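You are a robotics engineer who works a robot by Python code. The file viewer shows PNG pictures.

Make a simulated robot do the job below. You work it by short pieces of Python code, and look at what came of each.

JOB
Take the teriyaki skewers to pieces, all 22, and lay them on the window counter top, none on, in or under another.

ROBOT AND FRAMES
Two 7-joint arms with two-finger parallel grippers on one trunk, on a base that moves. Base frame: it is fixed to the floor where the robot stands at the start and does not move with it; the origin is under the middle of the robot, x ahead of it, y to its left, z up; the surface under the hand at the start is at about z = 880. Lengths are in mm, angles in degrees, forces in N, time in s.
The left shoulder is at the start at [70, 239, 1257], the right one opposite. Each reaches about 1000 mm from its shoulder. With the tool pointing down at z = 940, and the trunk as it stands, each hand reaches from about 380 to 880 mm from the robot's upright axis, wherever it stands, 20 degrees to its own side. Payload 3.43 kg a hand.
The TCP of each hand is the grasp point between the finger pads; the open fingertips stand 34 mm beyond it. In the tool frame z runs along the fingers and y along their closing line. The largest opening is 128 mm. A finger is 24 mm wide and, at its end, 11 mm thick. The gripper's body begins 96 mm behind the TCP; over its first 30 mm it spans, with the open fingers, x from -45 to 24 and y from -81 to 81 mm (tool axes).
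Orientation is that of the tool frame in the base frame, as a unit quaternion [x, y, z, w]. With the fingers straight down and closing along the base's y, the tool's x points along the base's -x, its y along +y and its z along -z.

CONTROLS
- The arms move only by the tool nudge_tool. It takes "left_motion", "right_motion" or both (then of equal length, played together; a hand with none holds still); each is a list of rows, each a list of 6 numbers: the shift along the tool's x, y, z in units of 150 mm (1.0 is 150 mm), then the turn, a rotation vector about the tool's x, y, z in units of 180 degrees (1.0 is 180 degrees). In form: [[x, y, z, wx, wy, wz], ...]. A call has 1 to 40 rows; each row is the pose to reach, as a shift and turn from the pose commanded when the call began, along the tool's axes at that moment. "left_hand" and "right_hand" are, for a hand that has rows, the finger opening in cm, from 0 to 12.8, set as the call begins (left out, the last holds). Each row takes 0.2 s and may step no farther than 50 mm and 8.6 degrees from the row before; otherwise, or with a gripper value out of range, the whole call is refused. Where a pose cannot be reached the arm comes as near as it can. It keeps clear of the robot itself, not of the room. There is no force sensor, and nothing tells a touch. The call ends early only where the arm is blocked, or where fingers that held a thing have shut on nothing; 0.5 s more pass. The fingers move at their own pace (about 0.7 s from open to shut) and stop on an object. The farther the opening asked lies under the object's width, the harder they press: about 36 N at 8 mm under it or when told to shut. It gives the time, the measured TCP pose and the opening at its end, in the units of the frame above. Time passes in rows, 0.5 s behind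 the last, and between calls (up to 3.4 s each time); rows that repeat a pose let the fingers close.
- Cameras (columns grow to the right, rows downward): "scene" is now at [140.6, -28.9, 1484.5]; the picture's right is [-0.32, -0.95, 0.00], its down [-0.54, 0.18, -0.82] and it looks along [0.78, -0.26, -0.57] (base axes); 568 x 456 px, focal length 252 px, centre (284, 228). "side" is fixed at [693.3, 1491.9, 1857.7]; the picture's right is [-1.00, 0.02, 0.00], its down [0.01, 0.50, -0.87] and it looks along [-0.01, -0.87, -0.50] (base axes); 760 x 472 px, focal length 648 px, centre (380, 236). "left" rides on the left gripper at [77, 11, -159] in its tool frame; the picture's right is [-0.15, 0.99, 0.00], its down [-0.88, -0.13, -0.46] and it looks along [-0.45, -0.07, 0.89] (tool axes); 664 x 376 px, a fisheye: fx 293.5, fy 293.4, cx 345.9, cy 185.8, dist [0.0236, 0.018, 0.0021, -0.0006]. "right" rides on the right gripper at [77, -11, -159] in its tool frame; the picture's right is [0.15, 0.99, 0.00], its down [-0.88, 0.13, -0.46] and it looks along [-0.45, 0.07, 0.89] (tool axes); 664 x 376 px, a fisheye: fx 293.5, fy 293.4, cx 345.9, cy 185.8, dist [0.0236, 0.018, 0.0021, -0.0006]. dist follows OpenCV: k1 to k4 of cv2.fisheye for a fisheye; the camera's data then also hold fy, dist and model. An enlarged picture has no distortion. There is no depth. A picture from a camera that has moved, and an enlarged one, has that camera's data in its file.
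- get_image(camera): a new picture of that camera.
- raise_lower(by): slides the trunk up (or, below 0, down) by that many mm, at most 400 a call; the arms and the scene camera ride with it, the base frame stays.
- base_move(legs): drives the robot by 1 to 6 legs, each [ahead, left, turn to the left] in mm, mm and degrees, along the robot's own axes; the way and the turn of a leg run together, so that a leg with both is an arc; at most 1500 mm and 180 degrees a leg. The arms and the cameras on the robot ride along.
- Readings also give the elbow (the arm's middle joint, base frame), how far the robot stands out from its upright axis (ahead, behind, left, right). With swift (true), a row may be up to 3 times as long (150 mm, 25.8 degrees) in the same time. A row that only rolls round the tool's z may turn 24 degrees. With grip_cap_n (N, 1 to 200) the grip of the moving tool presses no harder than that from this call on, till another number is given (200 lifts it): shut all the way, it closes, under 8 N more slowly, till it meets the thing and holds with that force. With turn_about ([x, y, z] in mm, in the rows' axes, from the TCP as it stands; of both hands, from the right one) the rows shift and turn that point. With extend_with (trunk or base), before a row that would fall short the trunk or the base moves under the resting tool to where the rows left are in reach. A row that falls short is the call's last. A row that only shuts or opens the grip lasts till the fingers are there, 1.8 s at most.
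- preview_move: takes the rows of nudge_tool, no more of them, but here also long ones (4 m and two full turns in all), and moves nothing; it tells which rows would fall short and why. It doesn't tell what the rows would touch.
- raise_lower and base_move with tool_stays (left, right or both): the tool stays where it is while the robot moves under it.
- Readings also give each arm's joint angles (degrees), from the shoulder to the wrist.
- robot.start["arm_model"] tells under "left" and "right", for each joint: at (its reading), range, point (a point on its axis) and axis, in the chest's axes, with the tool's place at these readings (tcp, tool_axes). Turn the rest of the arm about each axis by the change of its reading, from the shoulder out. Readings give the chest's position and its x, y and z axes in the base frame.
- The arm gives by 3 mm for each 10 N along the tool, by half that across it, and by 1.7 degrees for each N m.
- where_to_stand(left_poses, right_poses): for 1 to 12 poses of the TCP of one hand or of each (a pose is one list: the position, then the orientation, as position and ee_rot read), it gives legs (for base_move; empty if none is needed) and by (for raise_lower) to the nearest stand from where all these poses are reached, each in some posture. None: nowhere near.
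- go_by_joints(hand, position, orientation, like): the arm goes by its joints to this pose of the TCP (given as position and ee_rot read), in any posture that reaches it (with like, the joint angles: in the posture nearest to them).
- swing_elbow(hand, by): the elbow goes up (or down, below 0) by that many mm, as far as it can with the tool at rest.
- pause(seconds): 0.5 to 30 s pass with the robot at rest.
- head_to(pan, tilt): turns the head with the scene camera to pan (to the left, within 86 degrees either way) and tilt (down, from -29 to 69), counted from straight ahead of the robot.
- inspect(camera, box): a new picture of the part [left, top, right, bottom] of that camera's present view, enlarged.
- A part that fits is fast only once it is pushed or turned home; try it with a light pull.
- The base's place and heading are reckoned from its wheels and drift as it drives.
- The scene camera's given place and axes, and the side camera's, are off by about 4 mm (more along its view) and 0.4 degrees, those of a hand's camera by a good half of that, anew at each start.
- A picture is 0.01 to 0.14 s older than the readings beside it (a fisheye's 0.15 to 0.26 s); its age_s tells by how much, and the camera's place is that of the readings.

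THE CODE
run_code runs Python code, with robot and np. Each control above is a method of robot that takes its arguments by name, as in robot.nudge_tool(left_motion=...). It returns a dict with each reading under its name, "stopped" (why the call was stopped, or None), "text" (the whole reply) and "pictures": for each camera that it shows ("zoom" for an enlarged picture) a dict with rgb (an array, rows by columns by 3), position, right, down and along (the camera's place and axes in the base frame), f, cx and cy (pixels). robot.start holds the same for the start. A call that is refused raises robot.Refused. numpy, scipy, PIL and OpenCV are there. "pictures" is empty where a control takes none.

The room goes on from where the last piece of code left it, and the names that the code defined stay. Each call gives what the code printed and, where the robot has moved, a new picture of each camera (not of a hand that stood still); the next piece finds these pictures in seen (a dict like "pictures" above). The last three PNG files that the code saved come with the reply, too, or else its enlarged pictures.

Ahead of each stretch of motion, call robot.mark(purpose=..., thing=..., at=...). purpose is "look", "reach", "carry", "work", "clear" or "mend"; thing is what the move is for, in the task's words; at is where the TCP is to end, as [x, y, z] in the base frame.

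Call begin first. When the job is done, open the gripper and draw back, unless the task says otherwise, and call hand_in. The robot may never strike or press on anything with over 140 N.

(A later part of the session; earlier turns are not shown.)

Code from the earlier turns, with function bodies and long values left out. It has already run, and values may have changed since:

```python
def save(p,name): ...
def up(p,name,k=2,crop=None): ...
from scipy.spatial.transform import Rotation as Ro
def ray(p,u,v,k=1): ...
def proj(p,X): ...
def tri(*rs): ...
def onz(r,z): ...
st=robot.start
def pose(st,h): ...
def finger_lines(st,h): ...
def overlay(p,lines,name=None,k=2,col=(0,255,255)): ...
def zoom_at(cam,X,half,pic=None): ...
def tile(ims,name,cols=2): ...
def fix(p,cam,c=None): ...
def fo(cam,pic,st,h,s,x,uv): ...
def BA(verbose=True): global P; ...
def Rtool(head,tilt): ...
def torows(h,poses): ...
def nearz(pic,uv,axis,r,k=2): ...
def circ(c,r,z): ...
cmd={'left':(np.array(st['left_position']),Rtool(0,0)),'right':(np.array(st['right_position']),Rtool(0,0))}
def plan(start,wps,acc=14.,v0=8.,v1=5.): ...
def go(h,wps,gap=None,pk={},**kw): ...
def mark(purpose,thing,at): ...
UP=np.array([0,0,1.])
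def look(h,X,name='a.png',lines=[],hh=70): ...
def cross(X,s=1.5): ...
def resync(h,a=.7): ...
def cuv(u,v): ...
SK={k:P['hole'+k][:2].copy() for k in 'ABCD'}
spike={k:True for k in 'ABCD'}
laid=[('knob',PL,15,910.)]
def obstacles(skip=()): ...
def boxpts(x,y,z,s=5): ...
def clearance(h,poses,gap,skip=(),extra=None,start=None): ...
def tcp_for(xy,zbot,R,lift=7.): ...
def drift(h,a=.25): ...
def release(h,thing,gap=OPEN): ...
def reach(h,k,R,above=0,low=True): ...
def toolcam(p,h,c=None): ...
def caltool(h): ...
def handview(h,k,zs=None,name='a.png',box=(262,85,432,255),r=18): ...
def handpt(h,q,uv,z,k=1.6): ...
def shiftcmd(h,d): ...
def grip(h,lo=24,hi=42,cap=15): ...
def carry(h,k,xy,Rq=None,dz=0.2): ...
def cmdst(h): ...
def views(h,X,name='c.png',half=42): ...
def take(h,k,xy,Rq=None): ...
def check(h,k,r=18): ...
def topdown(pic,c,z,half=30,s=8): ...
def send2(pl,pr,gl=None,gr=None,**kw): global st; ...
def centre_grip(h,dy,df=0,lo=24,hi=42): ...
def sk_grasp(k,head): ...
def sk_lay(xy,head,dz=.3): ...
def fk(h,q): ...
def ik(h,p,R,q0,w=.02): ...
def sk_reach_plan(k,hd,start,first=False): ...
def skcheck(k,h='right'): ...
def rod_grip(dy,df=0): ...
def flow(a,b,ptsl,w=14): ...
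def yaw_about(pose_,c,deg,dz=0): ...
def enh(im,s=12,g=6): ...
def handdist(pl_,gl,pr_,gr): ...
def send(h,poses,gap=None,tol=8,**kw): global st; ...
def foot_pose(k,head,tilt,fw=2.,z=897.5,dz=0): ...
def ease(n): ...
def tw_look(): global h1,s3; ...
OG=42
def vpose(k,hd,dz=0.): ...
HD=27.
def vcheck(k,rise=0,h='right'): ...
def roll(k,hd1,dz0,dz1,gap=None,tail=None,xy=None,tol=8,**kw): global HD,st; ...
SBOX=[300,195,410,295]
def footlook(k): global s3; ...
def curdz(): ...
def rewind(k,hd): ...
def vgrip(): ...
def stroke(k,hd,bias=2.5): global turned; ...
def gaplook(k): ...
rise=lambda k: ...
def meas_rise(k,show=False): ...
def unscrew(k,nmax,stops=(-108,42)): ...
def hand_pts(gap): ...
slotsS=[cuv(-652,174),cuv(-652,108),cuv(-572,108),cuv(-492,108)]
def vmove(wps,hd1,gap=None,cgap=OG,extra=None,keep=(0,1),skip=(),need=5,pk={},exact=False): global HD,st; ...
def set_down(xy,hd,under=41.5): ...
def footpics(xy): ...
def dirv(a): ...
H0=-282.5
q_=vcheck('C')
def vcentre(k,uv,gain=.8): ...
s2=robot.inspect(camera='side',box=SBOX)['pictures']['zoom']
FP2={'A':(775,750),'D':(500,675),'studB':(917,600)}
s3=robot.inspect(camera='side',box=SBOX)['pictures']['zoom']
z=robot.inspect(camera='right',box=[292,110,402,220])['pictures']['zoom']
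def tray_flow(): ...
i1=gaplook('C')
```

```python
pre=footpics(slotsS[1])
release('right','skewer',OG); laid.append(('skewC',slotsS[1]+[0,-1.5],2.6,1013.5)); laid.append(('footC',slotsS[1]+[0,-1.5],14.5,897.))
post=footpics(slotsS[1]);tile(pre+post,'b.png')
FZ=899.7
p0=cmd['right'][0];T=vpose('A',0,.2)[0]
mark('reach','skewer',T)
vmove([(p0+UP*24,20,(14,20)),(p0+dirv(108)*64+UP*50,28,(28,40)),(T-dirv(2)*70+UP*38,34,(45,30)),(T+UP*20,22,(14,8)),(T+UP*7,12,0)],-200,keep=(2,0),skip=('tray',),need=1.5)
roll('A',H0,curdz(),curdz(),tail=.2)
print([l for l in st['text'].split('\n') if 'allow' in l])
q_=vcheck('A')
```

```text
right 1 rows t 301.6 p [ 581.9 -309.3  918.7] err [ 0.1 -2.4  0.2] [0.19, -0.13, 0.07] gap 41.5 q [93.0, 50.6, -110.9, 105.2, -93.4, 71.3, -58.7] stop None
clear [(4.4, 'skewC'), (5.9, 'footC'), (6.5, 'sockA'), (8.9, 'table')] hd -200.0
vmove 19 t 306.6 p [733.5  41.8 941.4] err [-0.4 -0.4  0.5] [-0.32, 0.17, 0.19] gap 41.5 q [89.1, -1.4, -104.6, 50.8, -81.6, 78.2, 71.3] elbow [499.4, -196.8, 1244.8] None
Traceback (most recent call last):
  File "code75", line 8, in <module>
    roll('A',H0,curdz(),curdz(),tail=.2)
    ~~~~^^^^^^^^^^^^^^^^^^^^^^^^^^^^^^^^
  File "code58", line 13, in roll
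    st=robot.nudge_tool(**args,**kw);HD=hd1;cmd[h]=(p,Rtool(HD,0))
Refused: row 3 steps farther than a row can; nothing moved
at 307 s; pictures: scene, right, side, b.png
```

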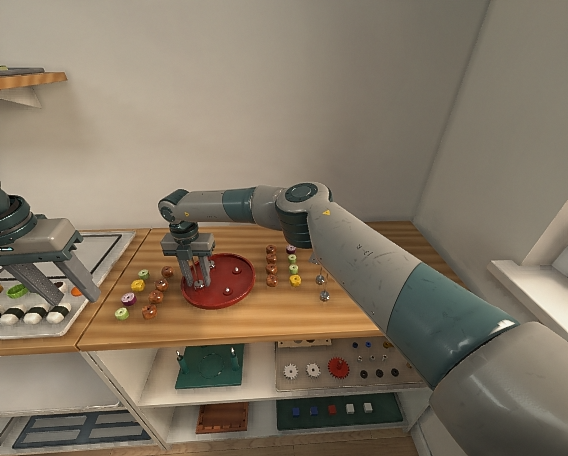

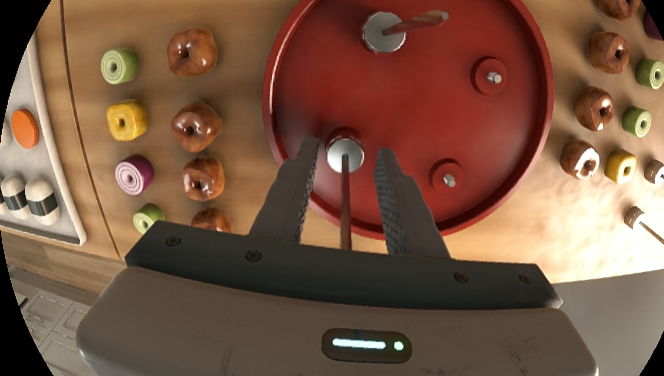

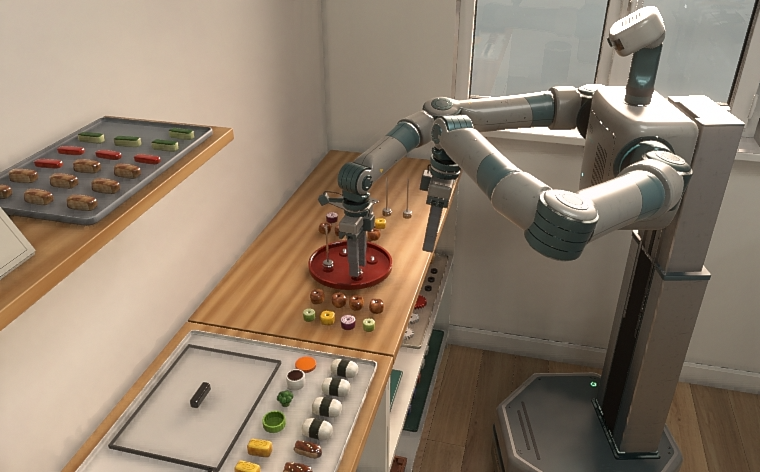

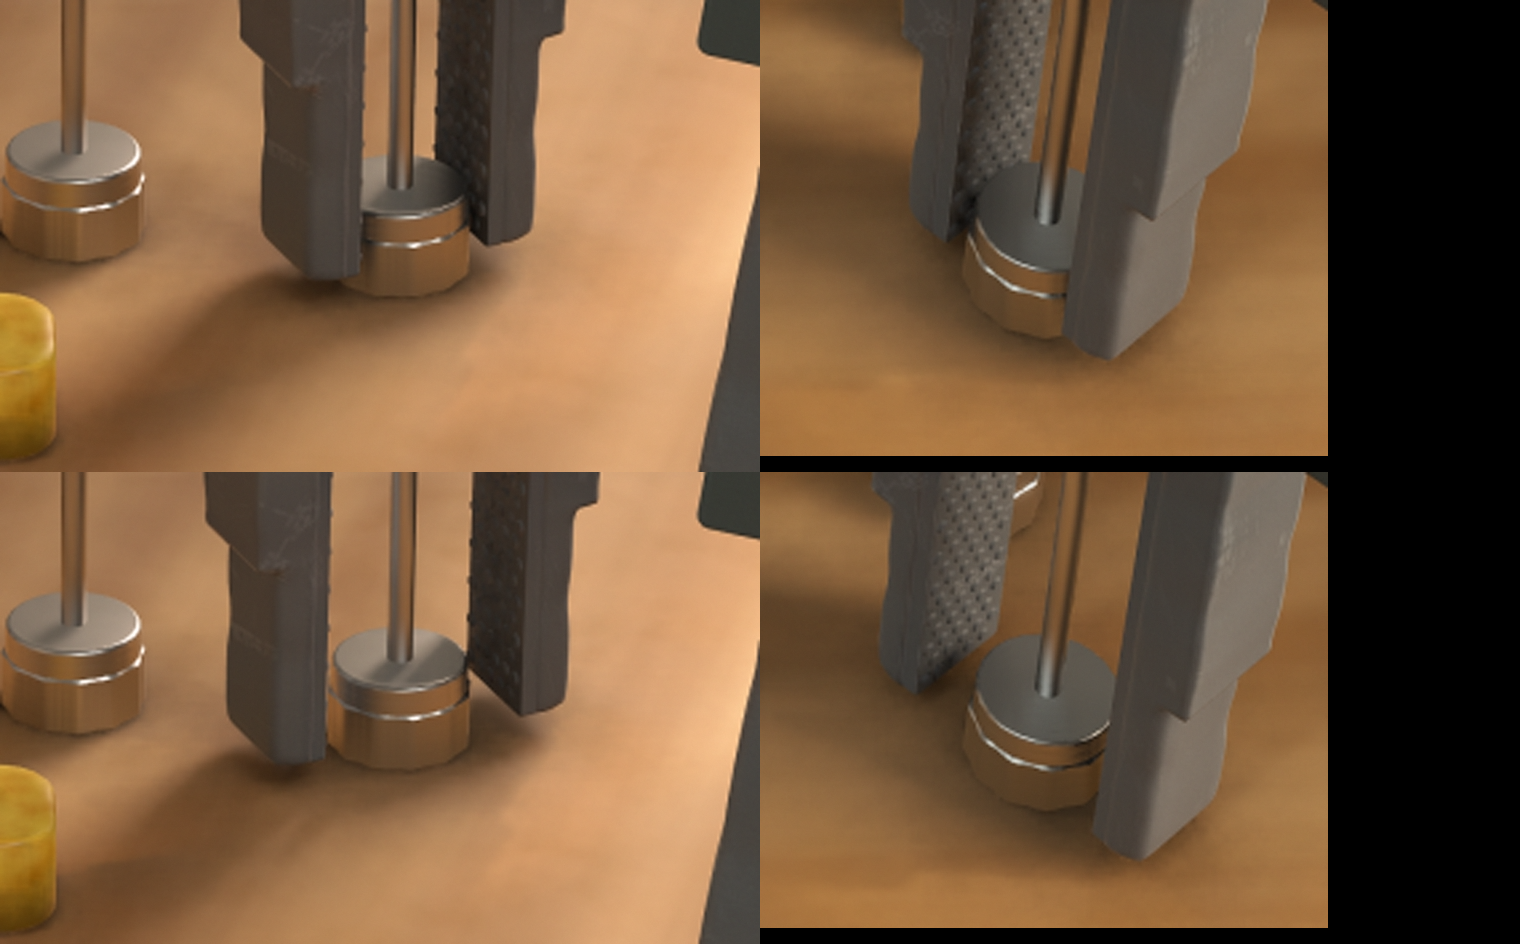

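```python
roll('A',H0,curdz(),.2)
print([l for l in st['text'].split('\n') if 'allow' in l])
q_=vcheck('A')
```

```text
roll 5 t 308.1 p [734.1  42.7 933.8] err [ 0.2  0.5 -0.1] [-0.14, 0.18, -0.09] gap 41.5 q [90.4, -2.1, -109.5, 50.3, -77.1, 75.2, 153.4] None
["right joints allow a turn about the tool's z of: [20.0, -320.0]"]
at 308 s; pictures: scene, right, side, a.png, c.png
```

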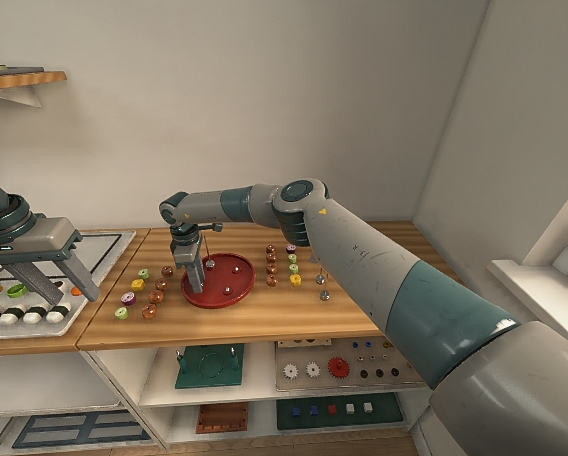

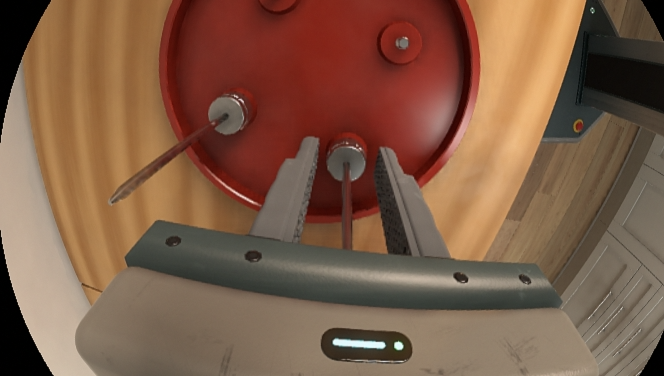

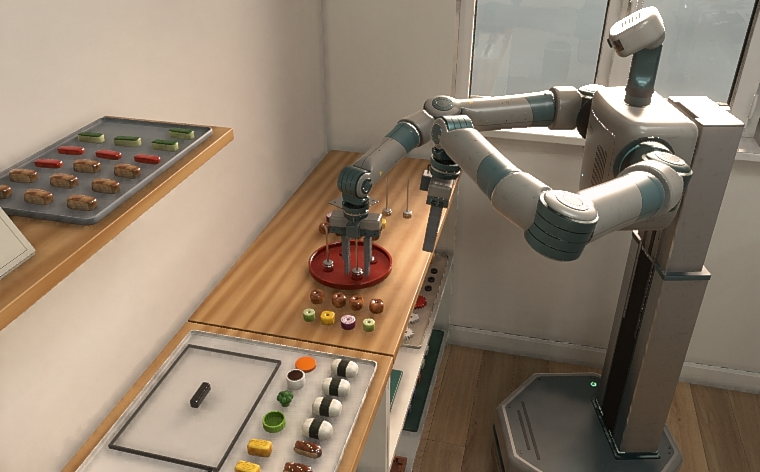

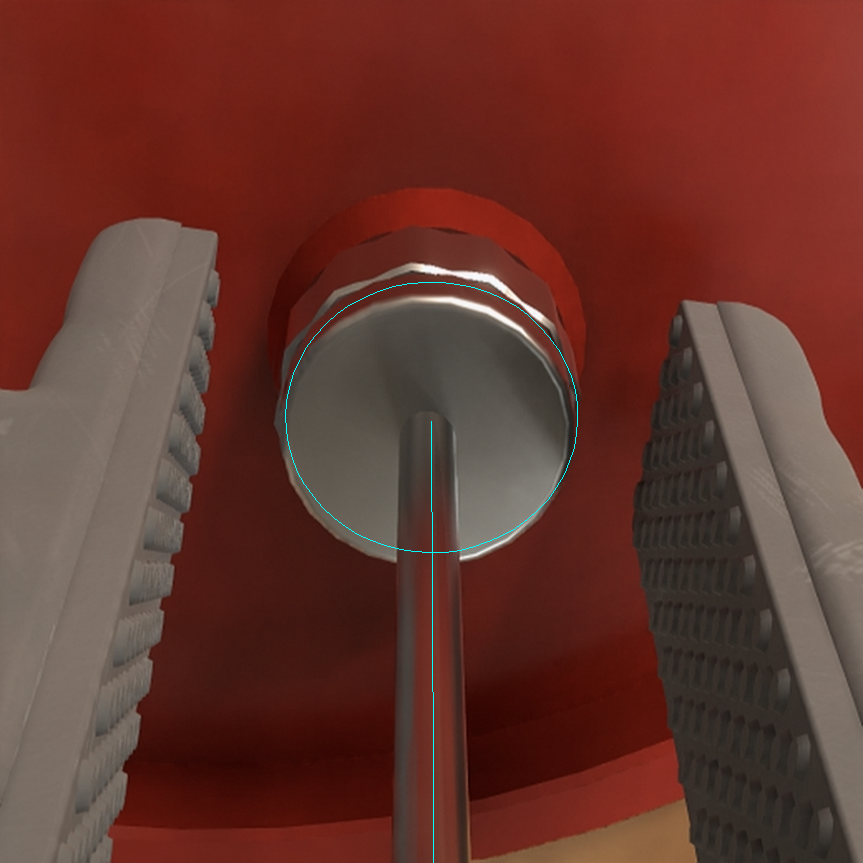

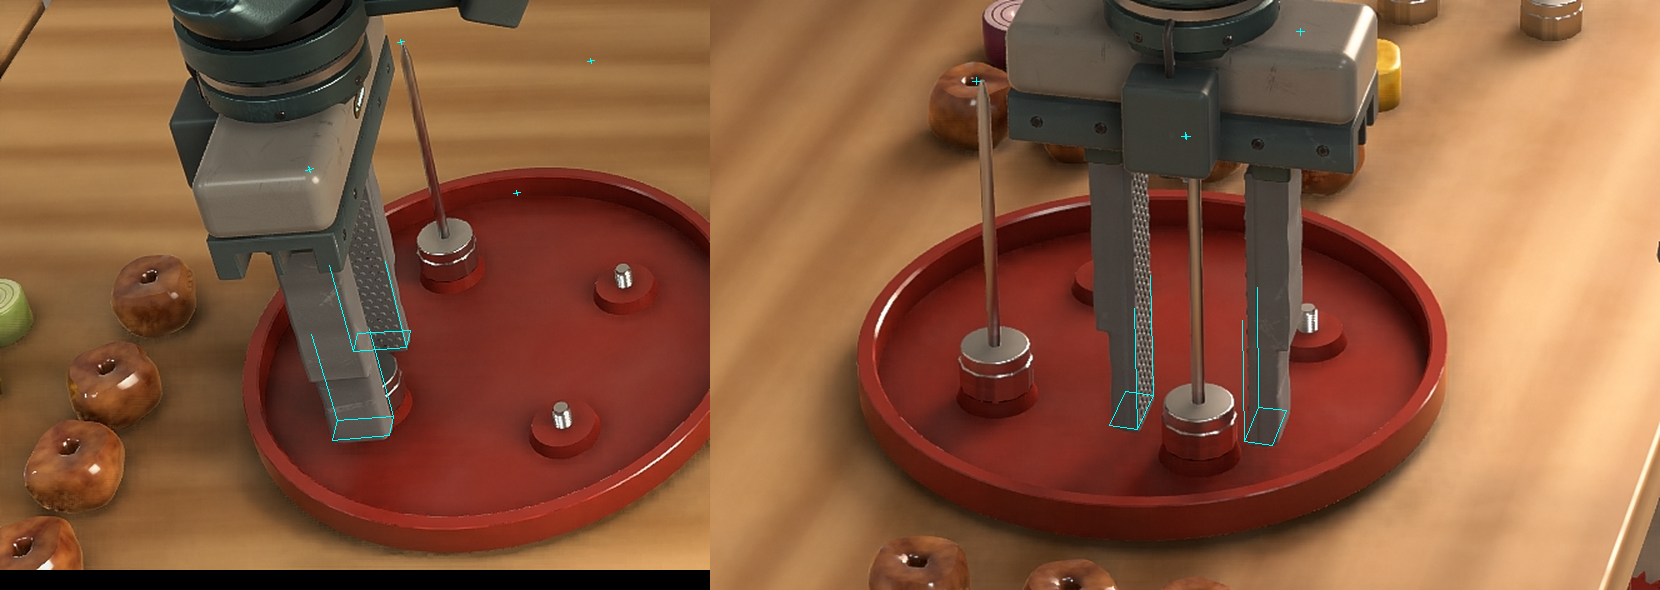

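```python
import inspect as _i
vcentre('A',(427,430)); stroke('A',H0+300,.8)
print(st['text'][-900:])
```

```text
offset [0.4 0.3]
right 1 rows t 308.8 p [735.3  41.2 933.1] err [ 1.4 -1.  -0.8] [-0.07, 0.09, -0.25] gap 26.3 q [90.4, -2.1, -109.5, 50.3, -77.1, 75.3, 153.3] stop None
roll 15 t 312.2 p [731.3  42.7 935. ] err [-2.6  0.5 -0.5] [-0.07, 0.45, 0.11] gap 26.3 q [86.4, -1.0, -99.3, 50.6, -86.8, 80.7, -146.0] None
turned 300.0 rise 1.0416666666666667
clock: 312.2
left_position: [558.9, 238.4, 1141.3]
left_ee_rot: [0.105, 0.992, -0.008, 0.068]
left_finger_gap: 54.3
left_joint angles: [102.1, 48.8, -86.5, 116.0, -84.1, 93.3, -124.4]
left_elbow: [369.8, 539.9, 1325.2]
right_position: [731.3, 42.7, 935.0]
right_ee_rot: [-0.153, 0.988, 0.0, -0.004]
right_finger_gap: 26.3
right_joint angles: [86.4, -1.0, -99.3, 50.6, -86.8, 80.7, -146.0]
right_elbow: [497.9, -201.2, 1228.0]
right joints allow a turn about the tool's z of: [320.0, -20.0]
trunk travel left (down, up): [-742.0, 198.0]
robot x, y, heading: [-1.2, -1.1, 0.1]
stands out: [788.0, 299.0, 613.0, 299.0]
chest position: [5.0, 1.8, 1259.5]
chest axes: [[1.0, -0.0002, -0.0045], [0.0002, 1.0, -0.0014], [0.0045, 0.0014, 1.0]]
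head pan, tilt: [-18.6, 34.5]
at 312 s; pictures: scene, right, side
```

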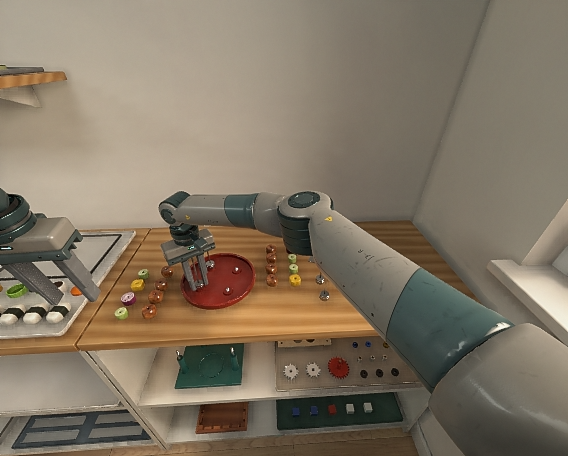

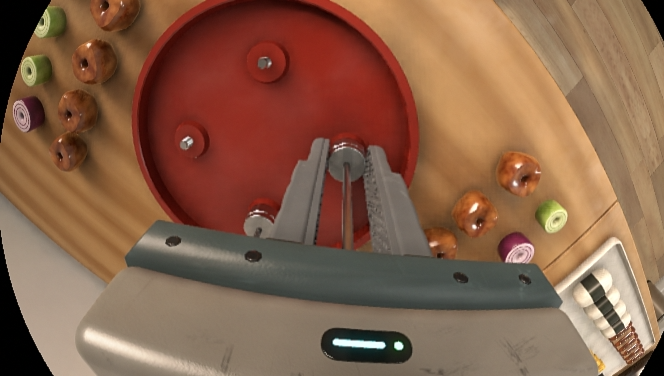

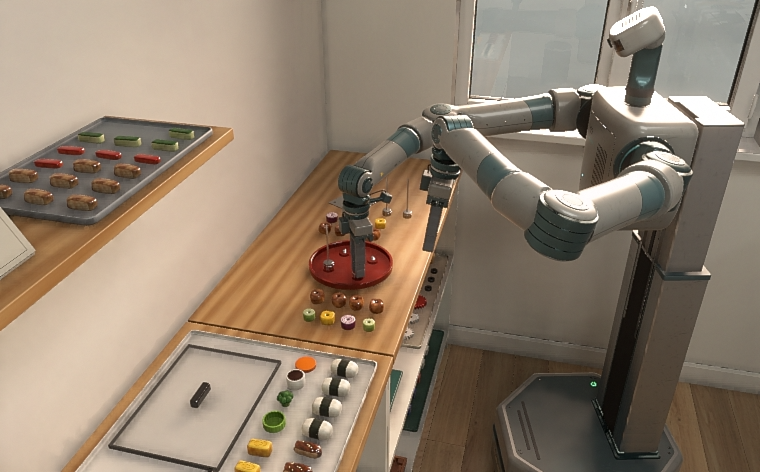

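```python
for i in range(3):
    rewind('A',H0); vgrip(); stroke('A',H0+300,.8)
```

```text
right 1 rows t 313.0 p [734.   41.9 935. ] err [ 0.1 -0.3 -0.5] [-0.24, 0.08, 0.33] gap 41.6 q [86.5, -1.1, -99.4, 50.5, -87.0, 80.6, -146.1] stop None
roll 15 t 316.4 p [734.6  42.4 935.2] err [0.7 0.2 0.3] [0.04, 0.32, -0.09] gap 41.6 q [89.7, -1.9, -108.2, 50.3, -78.3, 75.8, 153.4] None
right 1 rows t 317.8 p [734.3  42.3 934.8] err [ 0.4  0.1 -0.1] [0.02, 0.16, -0.09] gap 26.4 q [89.8, -1.8, -108.3, 50.6, -78.4, 75.7, 153.6] stop None
roll 15 t 321.6 p [733.8  40.4 936.6] err [-0.1 -1.8  0. ] [-0.05, 0.34, 0.22] gap 26.4 q [86.1, -1.0, -99.0, 50.4, -87.1, 80.6, -146.3] None
turned 600.0 rise 2.0833333333333335
right 1 rows t 322.8 p [734.1  41.4 936.9] err [ 0.2 -0.8  0.3] [-0.23, -0.03, -0.14] gap 41.4 q [86.2, -1.1, -99.2, 50.4, -87.4, 80.5, -145.8] stop None
roll 15 t 326.2 p [734.   41.5 935.1] err [ 0.1 -0.7 -0.9] [0.09, 0.07, -0.09] gap 41.4 q [89.6, -1.7, -107.6, 50.3, -78.9, 76.1, 153.4] None
right 1 rows t 326.8 p [733.9  42.  935.5] err [ 0.  -0.2 -0.5] [0.11, 0.23, -0.0] gap 26.5 q [89.5, -2.0, -107.5, 49.9, -78.7, 76.3, 153.1] stop None
roll 15 t 330.3 p [734.1  42.1 935.7] err [ 0.2 -0.1 -1.9] [0.17, 0.37, -0.12] gap 26.5 q [86.2, -0.7, -98.8, 51.0, -87.3, 80.7, -145.6] None
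turned 900.0 rise 3.125
right 1 rows t 331.1 p [734.   41.1 937. ] err [ 0.1 -1.1 -0.6] [0.0, 0.0, -0.01] gap 41.7 q [86.4, -0.8, -98.8, 51.1, -87.5, 80.7, -145.5] stop None
roll 15 t 334.6 p [734.2  41.6 937.7] err [ 0.3 -0.6  0.7] [0.02, 0.16, -0.0] gap 41.7 q [90.4, -1.9, -108.9, 50.5, -77.5, 75.7, 153.4] None
right 1 rows t 335.2 p [733.5  42.8 937.5] err [-0.4  0.6  0.5] [-0.05, 0.25, -0.0] gap 26.3 q [90.3, -2.2, -108.8, 50.0, -77.4, 75.9, 153.1] stop None
roll 15 t 338.7 p [734.4  42.4 938.8] err [0.5 0.2 0.1] [0.13, -0.1, -0.25] gap 26.3 q [86.6, -0.7, -99.0, 51.1, -87.1, 80.5, -145.5] None
turned 1200.0 rise 4.166666666666667
at 339 s; pictures: scene, right, side
```

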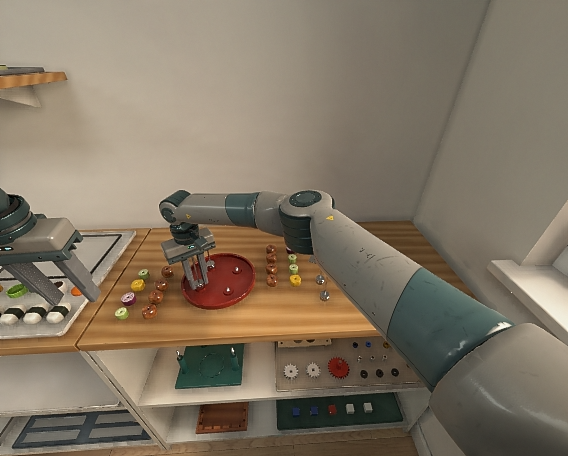

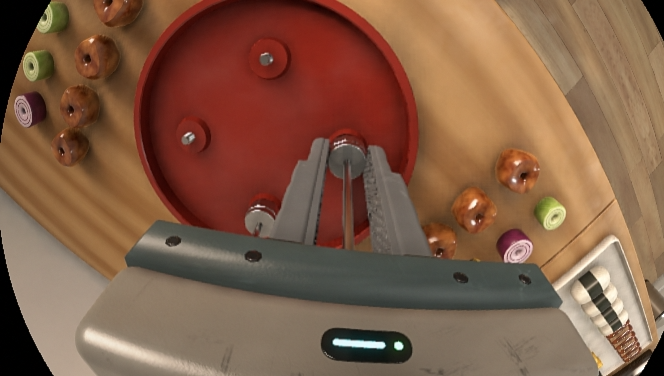

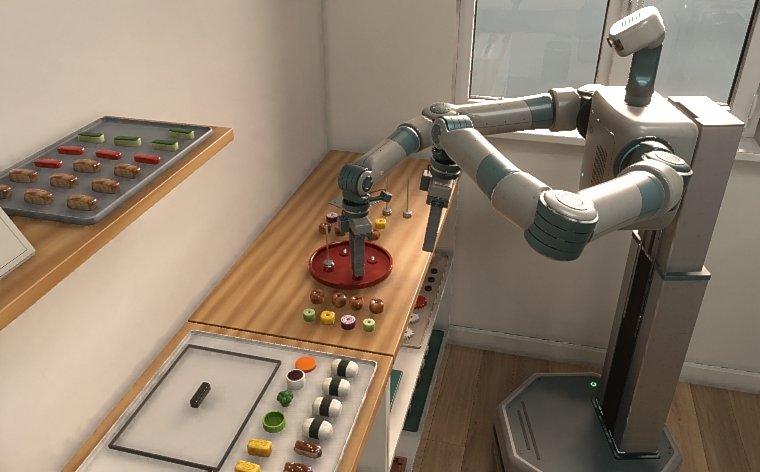

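```python
rewind('A',H0); vgrip(); stroke('A',H0+300,3.2); tile(gaplook('A'),'a.png')
```

```text
right 1 rows t 339.3 p [733.7  40.7 941.9] err [-0.2 -1.5  3.2] [0.13, -0.1, -0.14] gap 42.3 q [86.7, -0.7, -99.0, 51.0, -87.0, 80.6, -145.6] stop None
roll 15 t 342.9 p [735.5  42.4 938. ] err [ 1.6  0.2 -0.1] [0.18, 0.14, -0.25] gap 42.3 q [90.1, -1.9, -108.4, 50.4, -78.0, 75.7, 153.5] None
right 1 rows t 343.8 p [735.   42.  937.9] err [ 1.1 -0.2 -0.2] [-0.05, 0.25, -0.16] gap 26.6 q [90.1, -2.0, -108.4, 50.1, -77.9, 76.0, 153.4] stop None
roll 15 t 347.4 p [733.8  41.6 940.3] err [-0.1 -0.6 -1.8] [0.08, 0.24, -0.01] gap 26.6 q [86.7, -0.9, -98.8, 50.5, -87.0, 81.0, -146.0] None
turned 1500.0 rise 5.208333333333333
at 347 s; pictures: scene, right, side, a.png
```

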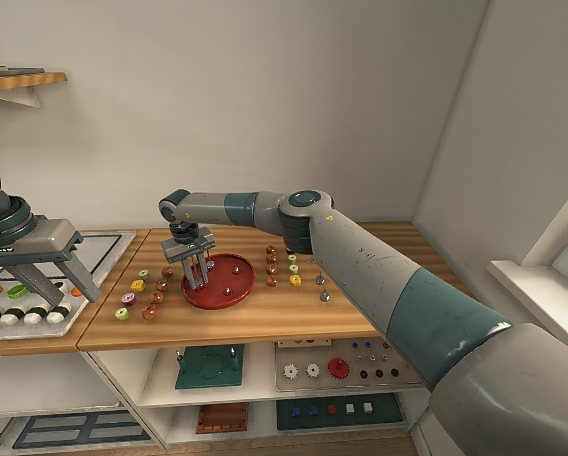

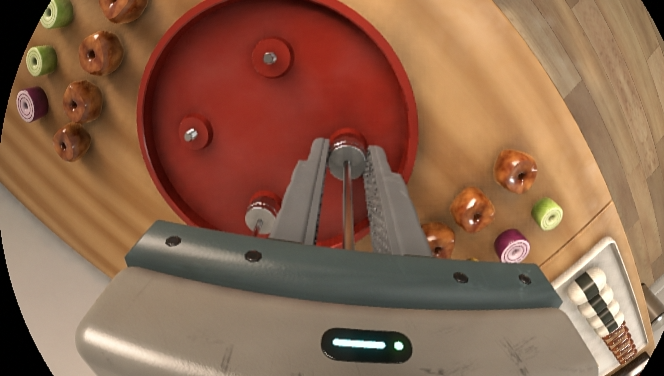

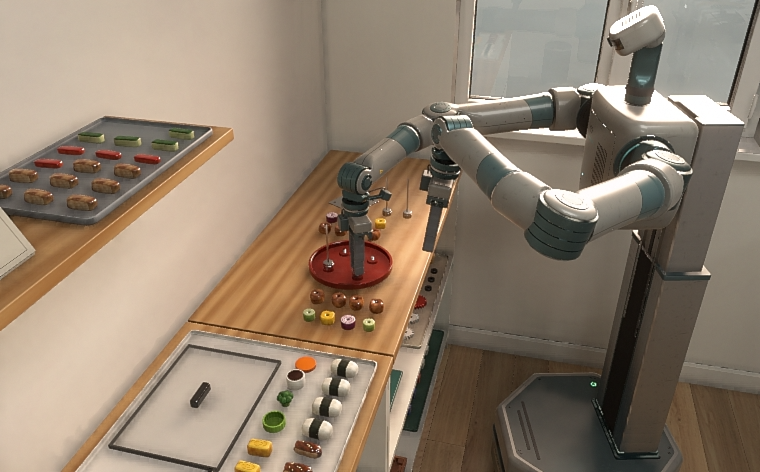

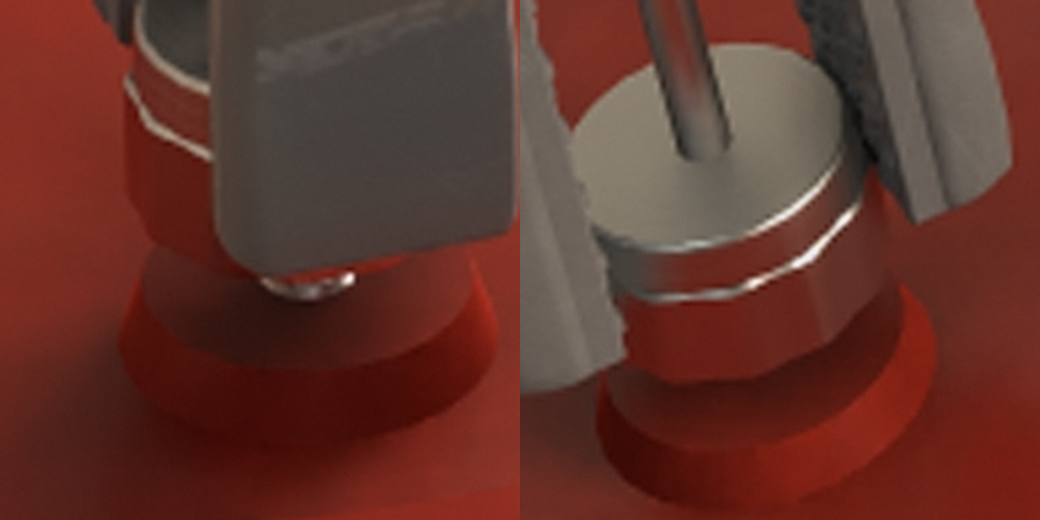

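```python
spike['A']=False; set_down(slotsS[2],-70,40.5)
tile(footpics(slotsS[2]),'a.png')
print(SK, slotsS, laid)
```

```text
clear [(-1.5, 'table'), (20.8, 'pineappleC1'), (34.0, 'skewC'), (37.3, 'chickenC0')] hd -66.5
vmove 14 t 350.6 p [ 602.  -232.6  921.6] err [-0.6 -3.   2.1] [-0.1, 0.06, -0.09] gap 26.6 q [89.9, 41.5, -105.9, 101.8, -93.6, 74.5, -52.6] elbow [414.5, -499.8, 1253.1] None
{'A': array([733.9,  42.2]), 'B': array([692.3, -37.1]), 'C': array([771.6, -78. ]), 'D': array([813. ,   1.1])} [array([ 645.6, -324.1]), array([ 581.8, -306.9]), array([ 602.6, -229.6]), array([ 623.4, -152.4])] [('knob', array([ 750., -410.]), 15, 910.0), ('onionB3', array([ 817.1, -287.4]), 19.0, 899.0), ('chickenB2', array([ 836.6, -214.9]), 19.0, 907.0), ('leekB1', array([ 766.8, -273.8]), 19.0, 899.0), ('chickenB0', array([ 786.3, -201.4]), 19.0, 907.0), ('leekC3', array([ 716.6, -260.3]), 19.0, 899.0), ('chickenC2', array([ 736.1, -187.9]), 19.0, 905.0999999999999), ('pineappleC1', array([ 666.4, -246.8]), 19.0, 899.0), ('chickenC0', array([ 685.9, -174.3]), 19.0, 905.0), ('leekA3', array([853.2, 212.6]), 19.0, 899.0), ('chickenA2', array([833.7, 140.2]), 19.0, 905.0999999999999), ('pineappleA1', array([803. , 226.1]), 19.0, 899.0), ('chickenA0', array([783.5, 153.7]), 19.0, 905.0), ('onionD3', array([752.7, 239.7]), 19.0, 899.0), ('chickenD2', array([733.2, 167.2]), 19.0, 905.0999999999999), ('leekD1', array([702.5, 253.2]), 19.0, 899.0), ('chickenD0', array([683. , 180.7]), 19.0, 905.0), ('skewB', array([ 645.6, -324.1]), 2.6, 1013.5), ('footB', array([ 645.6, -324.1]), 14.5, 897.0), ('skewC', array([ 581.8, -308.4]), 2.6, 1013.5), ('footC', array([ 581.8, -308.4]), 14.5, 897.0)]
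at 351 s; pictures: scene, right, side, a.png
```

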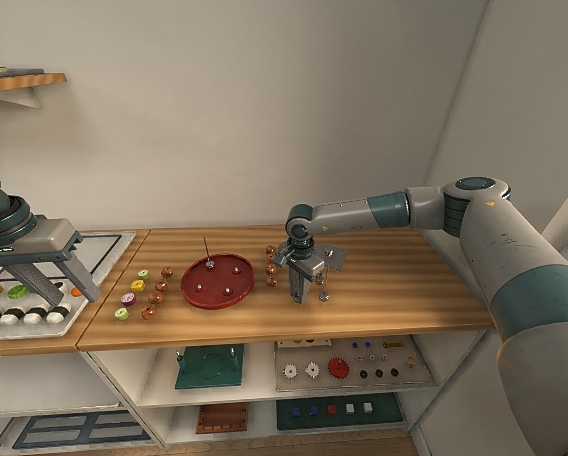

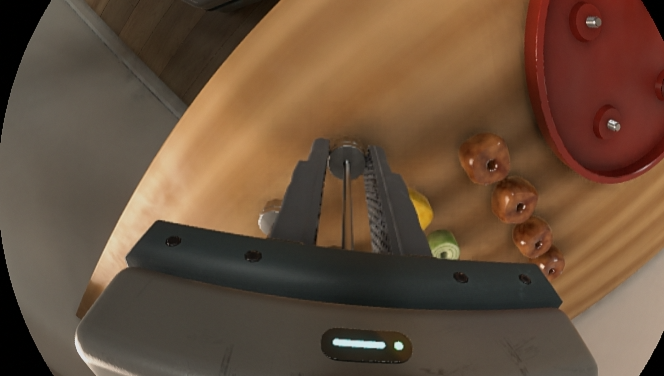

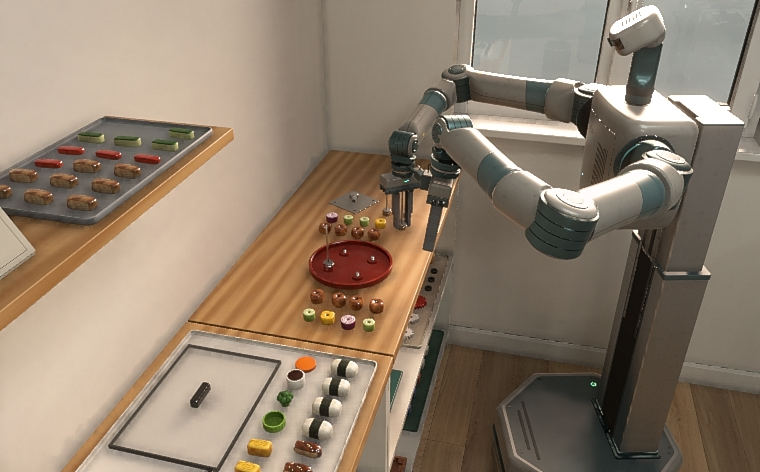

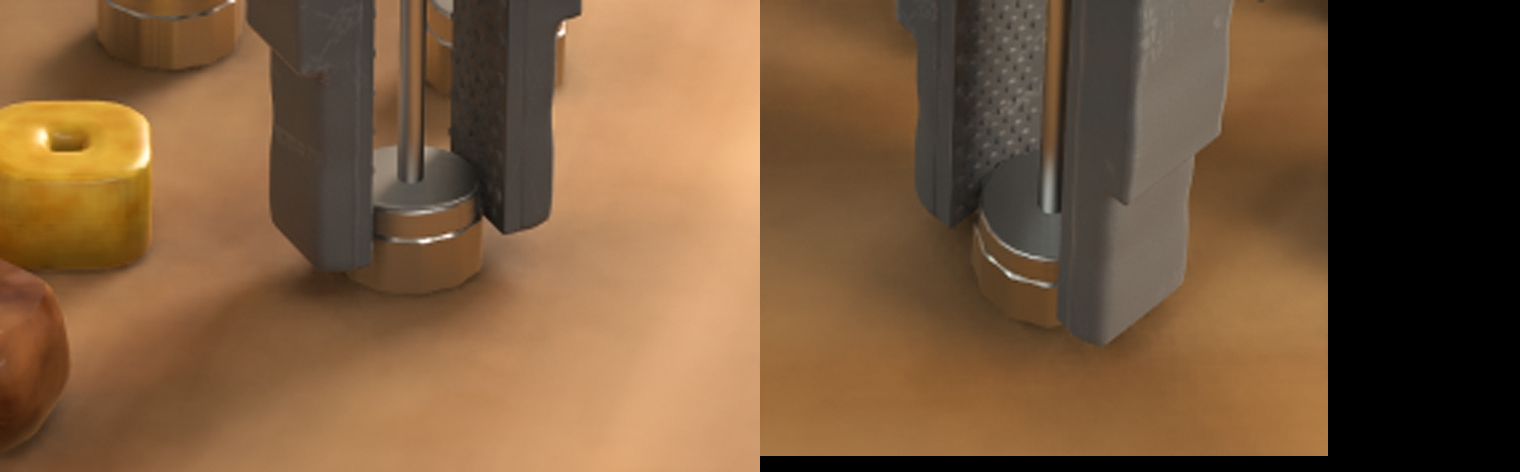

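```python
release('right','skewer',OG)
laid.append(('skewA',slotsS[2],2.6,1013.5)); laid.append(('footA',slotsS[2],14.5,897.))
p0,R0=cmd['right']
def pvw(wl):
    rows=[[*map(float,R0.T@(p-p0)/150),0.,0.,float(-(hd-HD)/180)] for p,hd in wl]
    return robot.preview_move(right_motion=rows)['text']
T=vpose('D',0,.2)[0]
print(pvw([(p0+UP*24,HD),(p0+dirv(108)*64+UP*50,HD-20),(T-dirv(2)*70+UP*38,-150),(T+UP*20,-200),(T,-282.5),(T,17.5)]))
qs=[[*map(float,T),*map(float,Ro.from_matrix(Rtool(hd,0)).as_quat())] for hd in (-282.5,-180,-90,17.5)]
print(robot.where_to_stand(right_poses=qs)['text'])
print(st['text'][-700:])
```

```text
right 1 rows t 351.8 p [ 602.4 -233.1  920.3] err [-0.2 -3.5  0.8] [-0.19, 0.13, -0.09] gap 41.4 q [89.8, 41.4, -105.9, 101.8, -93.6, 74.4, -52.6] stop None
right hand would fall short: row 4, 5, 6 (row 4: the arm is stretched; short by 16.0 mm and 10.0 degrees; no clear posture reaches the last pose from here; it does with the base 100.0 mm ahead and 0.0 to the left; it does with the tool turned by [27.0, -14.0, 0.0] degrees about the base axes; with extend_with the robot looks for a place from which the rows are in reach)
legs: [[150.0, 150.0, 0.0]]
by: 0.0
: [0.104, 0.992, -0.007, 0.068]
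left_finger_gap: 54.3
left_joint angles: [101.9, 48.9, -86.8, 116.0, -84.3, 93.0, -124.5]
left_elbow: [368.4, 540.4, 1326.6]
right_position: [602.4, -233.1, 920.3]
right_ee_rot: [0.549, 0.836, -0.002, 0.0]
right_finger_gap: 41.4
right_joint angles: [89.8, 41.4, -105.9, 101.8, -93.6, 74.4, -52.6]
right_elbow: [411.0, -496.8, 1253.9]
right joints allow a turn about the tool's z of: [220.0, -110.0]
trunk travel left (down, up): [-742.0, 198.0]
robot x, y, heading: [-1.2, -1.0, 0.1]
stands out: [672.0, 299.0, 612.0, 579.0]
chest position: [4.9, -0.2, 1261.9]
chest axes: [[1.0, 0.0, -0.0042], [0.0, 1.0, -0.0001], [0.0042, 0.0001, 1.0]]
head pan, tilt: [-18.6, 34.5]
at 352 s; pictures: scene, right, side
```

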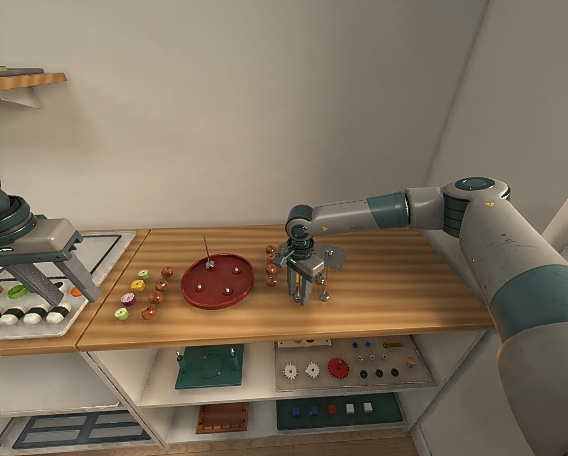

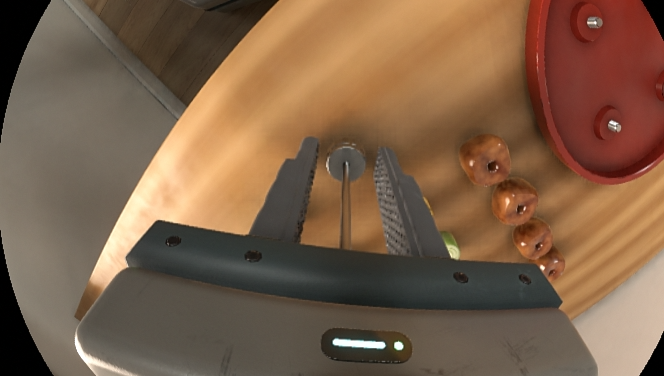

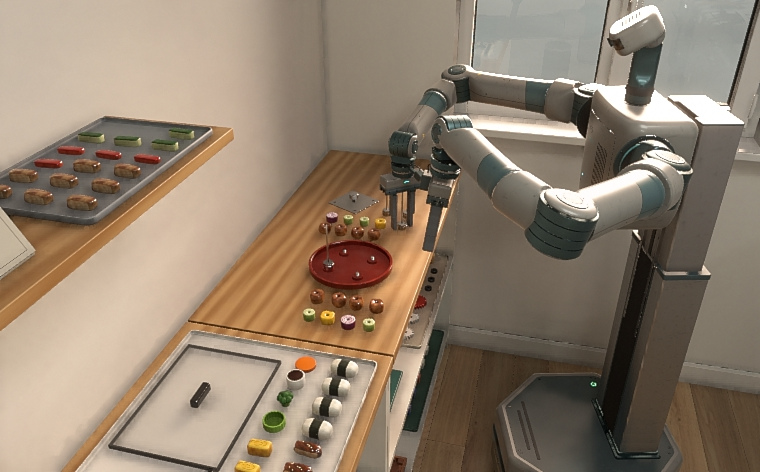

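```python
p0=cmd['right'][0]; T=vpose('D',0,.2)[0]
W=T-dirv(32)*62+UP*38-np.array([60,40,0])
mark('reach','skewer',T)
vmove([(p0+UP*24,20,(14,20)),(p0+dirv(110)*64+UP*50,28,(28,40)),(W,30,0)],-140,keep=(2,0),skip=('tray',),need=1.5)
print(st['text'][-420:])
```

```text
clear [(5.4, 'skewA'), (6.5, 'footA'), (9.9, 'table'), (16.2, 'pineappleC1')] hd -140.0
vmove 11 t 355.2 p [699.7 -73.6 971.7] err [-0.7 -1.9 -0.2] [0.04, -0.11, -0.01] gap 41.4 q [92.1, 17.4, -101.6, 75.5, -85.5, 79.6, 17.6] elbow [491.7, -335.0, 1268.4] None
es: [92.1, 17.4, -101.6, 75.5, -85.5, 79.6, 17.6]
right_elbow: [491.7, -335.0, 1268.4]
right joints allow a turn about the tool's z of: [170.0, -180.0]
trunk travel left (down, up): [-742.0, 198.0]
robot x, y, heading: [-1.2, -1.0, 0.1]
stands out: [774.0, 299.0, 613.0, 416.0]
chest position: [6.0, 0.8, 1258.5]
chest axes: [[1.0, 0.0, -0.0046], [0.0, 1.0, -0.0009], [0.0046, 0.0009, 1.0]]
head pan, tilt: [-18.6, 34.5]
at 355 s; pictures: scene, right, side
```

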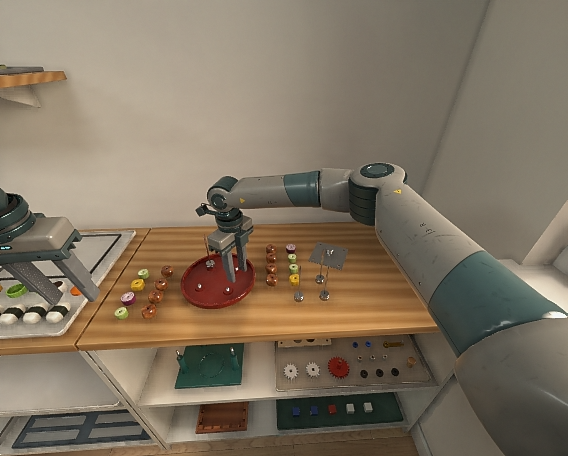

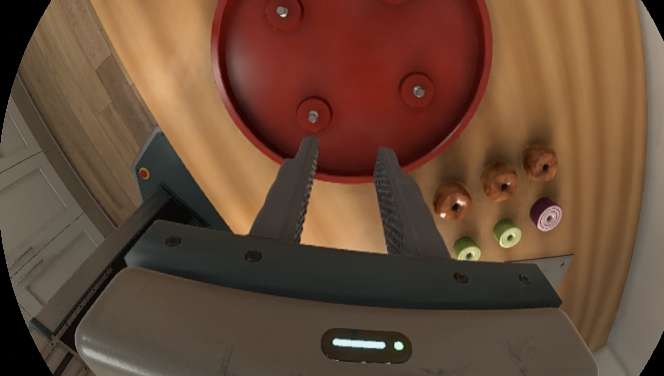

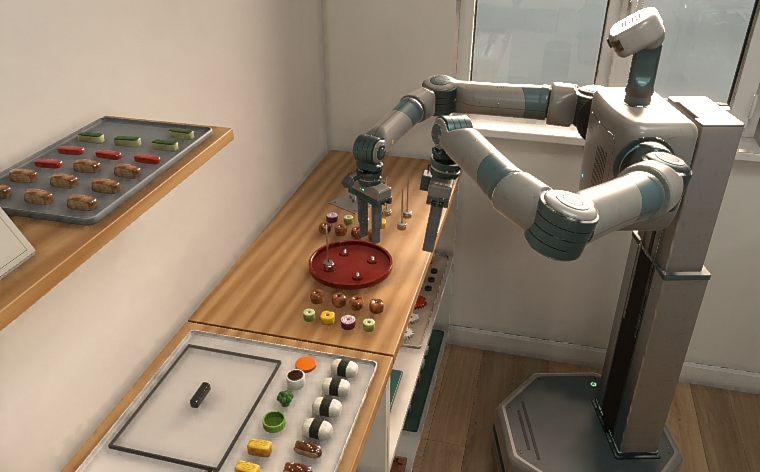

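```python
mark('reach','skewer',T)
before=st
st=robot.base_move(legs=[[60,40,0]]); print(st['text'])
print(cmd['right'][0],HD)
p,R=pose(st,'right'); print(p, np.degrees(Ro.from_matrix(R@cmd['right'][1].T).as_rotvec()))
```

```text
clock: 357.1
left_position: [619.6, 275.7, 1141.4]
left_ee_rot: [0.105, 0.992, -0.007, 0.068]
left_finger_gap: 54.3
left_joint angles: [102.3, 48.8, -86.6, 116.0, -84.0, 93.3, -124.5]
left_elbow: [428.4, 580.0, 1327.2]
right_position: [758.7, -35.3, 972.6]
right_ee_rot: [0.94, 0.342, 0.0, -0.001]
right_finger_gap: 41.4
right_joint angles: [92.2, 17.3, -101.6, 75.2, -85.3, 79.8, 17.2]
right_elbow: [546.8, -295.5, 1266.9]
trunk travel left (down, up): [-739.0, 201.0]
robot x, y, heading: [58.6, 41.0, -0.3]
stands out: [774.0, 299.0, 612.0, 416.0]
chest position: [65.2, 39.8, 1258.9]
chest axes: [[1.0, -0.0006, -0.004], [0.0006, 1.0, -0.0004], [0.004, 0.0004, 1.0]]
head pan, tilt: [-18.6, 34.5]
[700.4 -71.7 971.9] -140.0
[758.7 -35.3 972.6] [ 0.1  0.  -0. ]
at 357 s; pictures: scene, right, left, side
```

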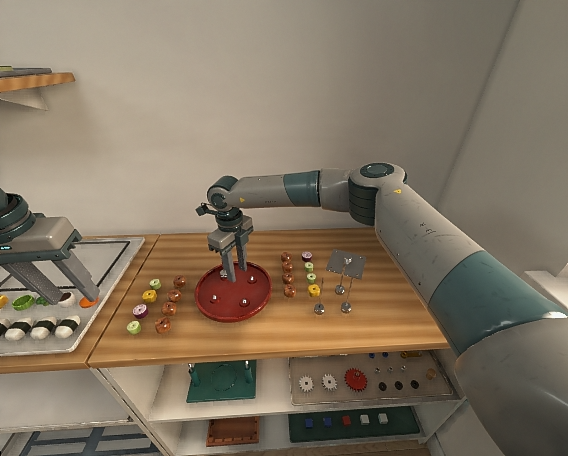

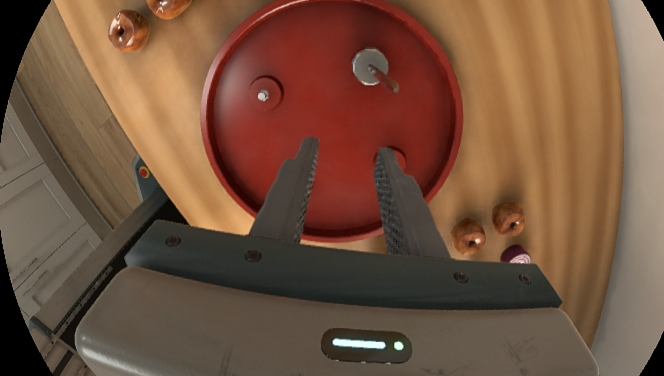

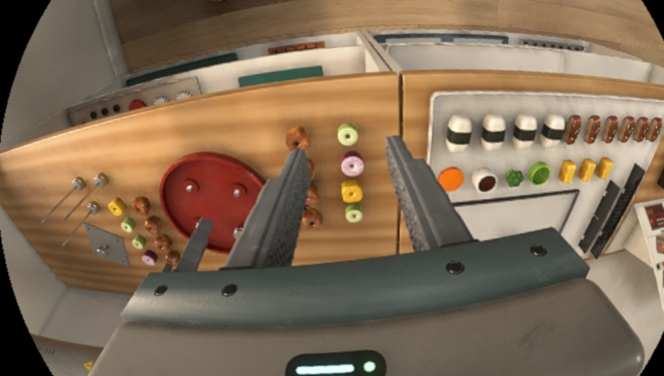

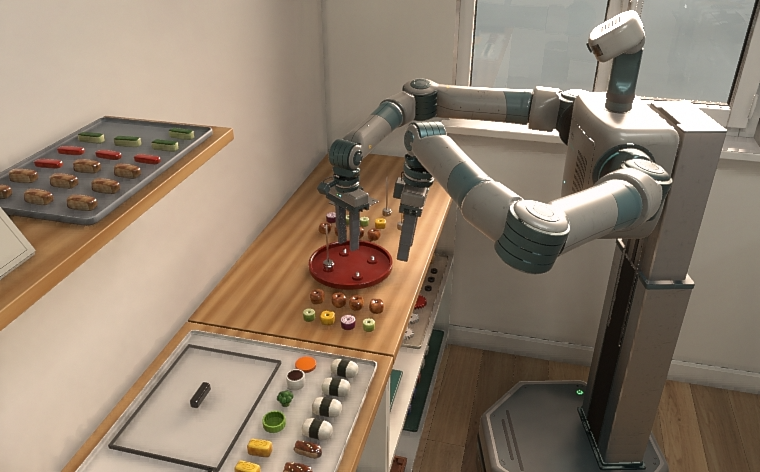

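```python
cmd['right']=(np.array([759.6,-33.5,972.0]),Rtool(HD,0))
z=robot.inspect(camera='right',box=[330,28,410,108])['pictures']['zoom']; qd=toolcam(z,'right'); p,R=cmd['right']
L=[circ(SK['D'],13.3,908.2),[np.array([*SK['D'],908.2]),np.array([*SK['D'],1025.])]]
a=overlay(qd,[[R.T@(X-p) for X in l] for l in L],'a.png',k=1.6)
z=robot.inspect(camera='right',box=[225,55,305,135])['pictures']['zoom']; qa=toolcam(z,'right')
L=[circ(SK['A'],4,896),circ(SK['A'],15,890)]
b=overlay(qa,[[R.T@(X-p) for X in l] for l in L],'b.png',k=1.6)
views('right',np.array([785,-15,960]),half=42)
```

```text
at 357 s; pictures: a.png, b.png, c.png
```

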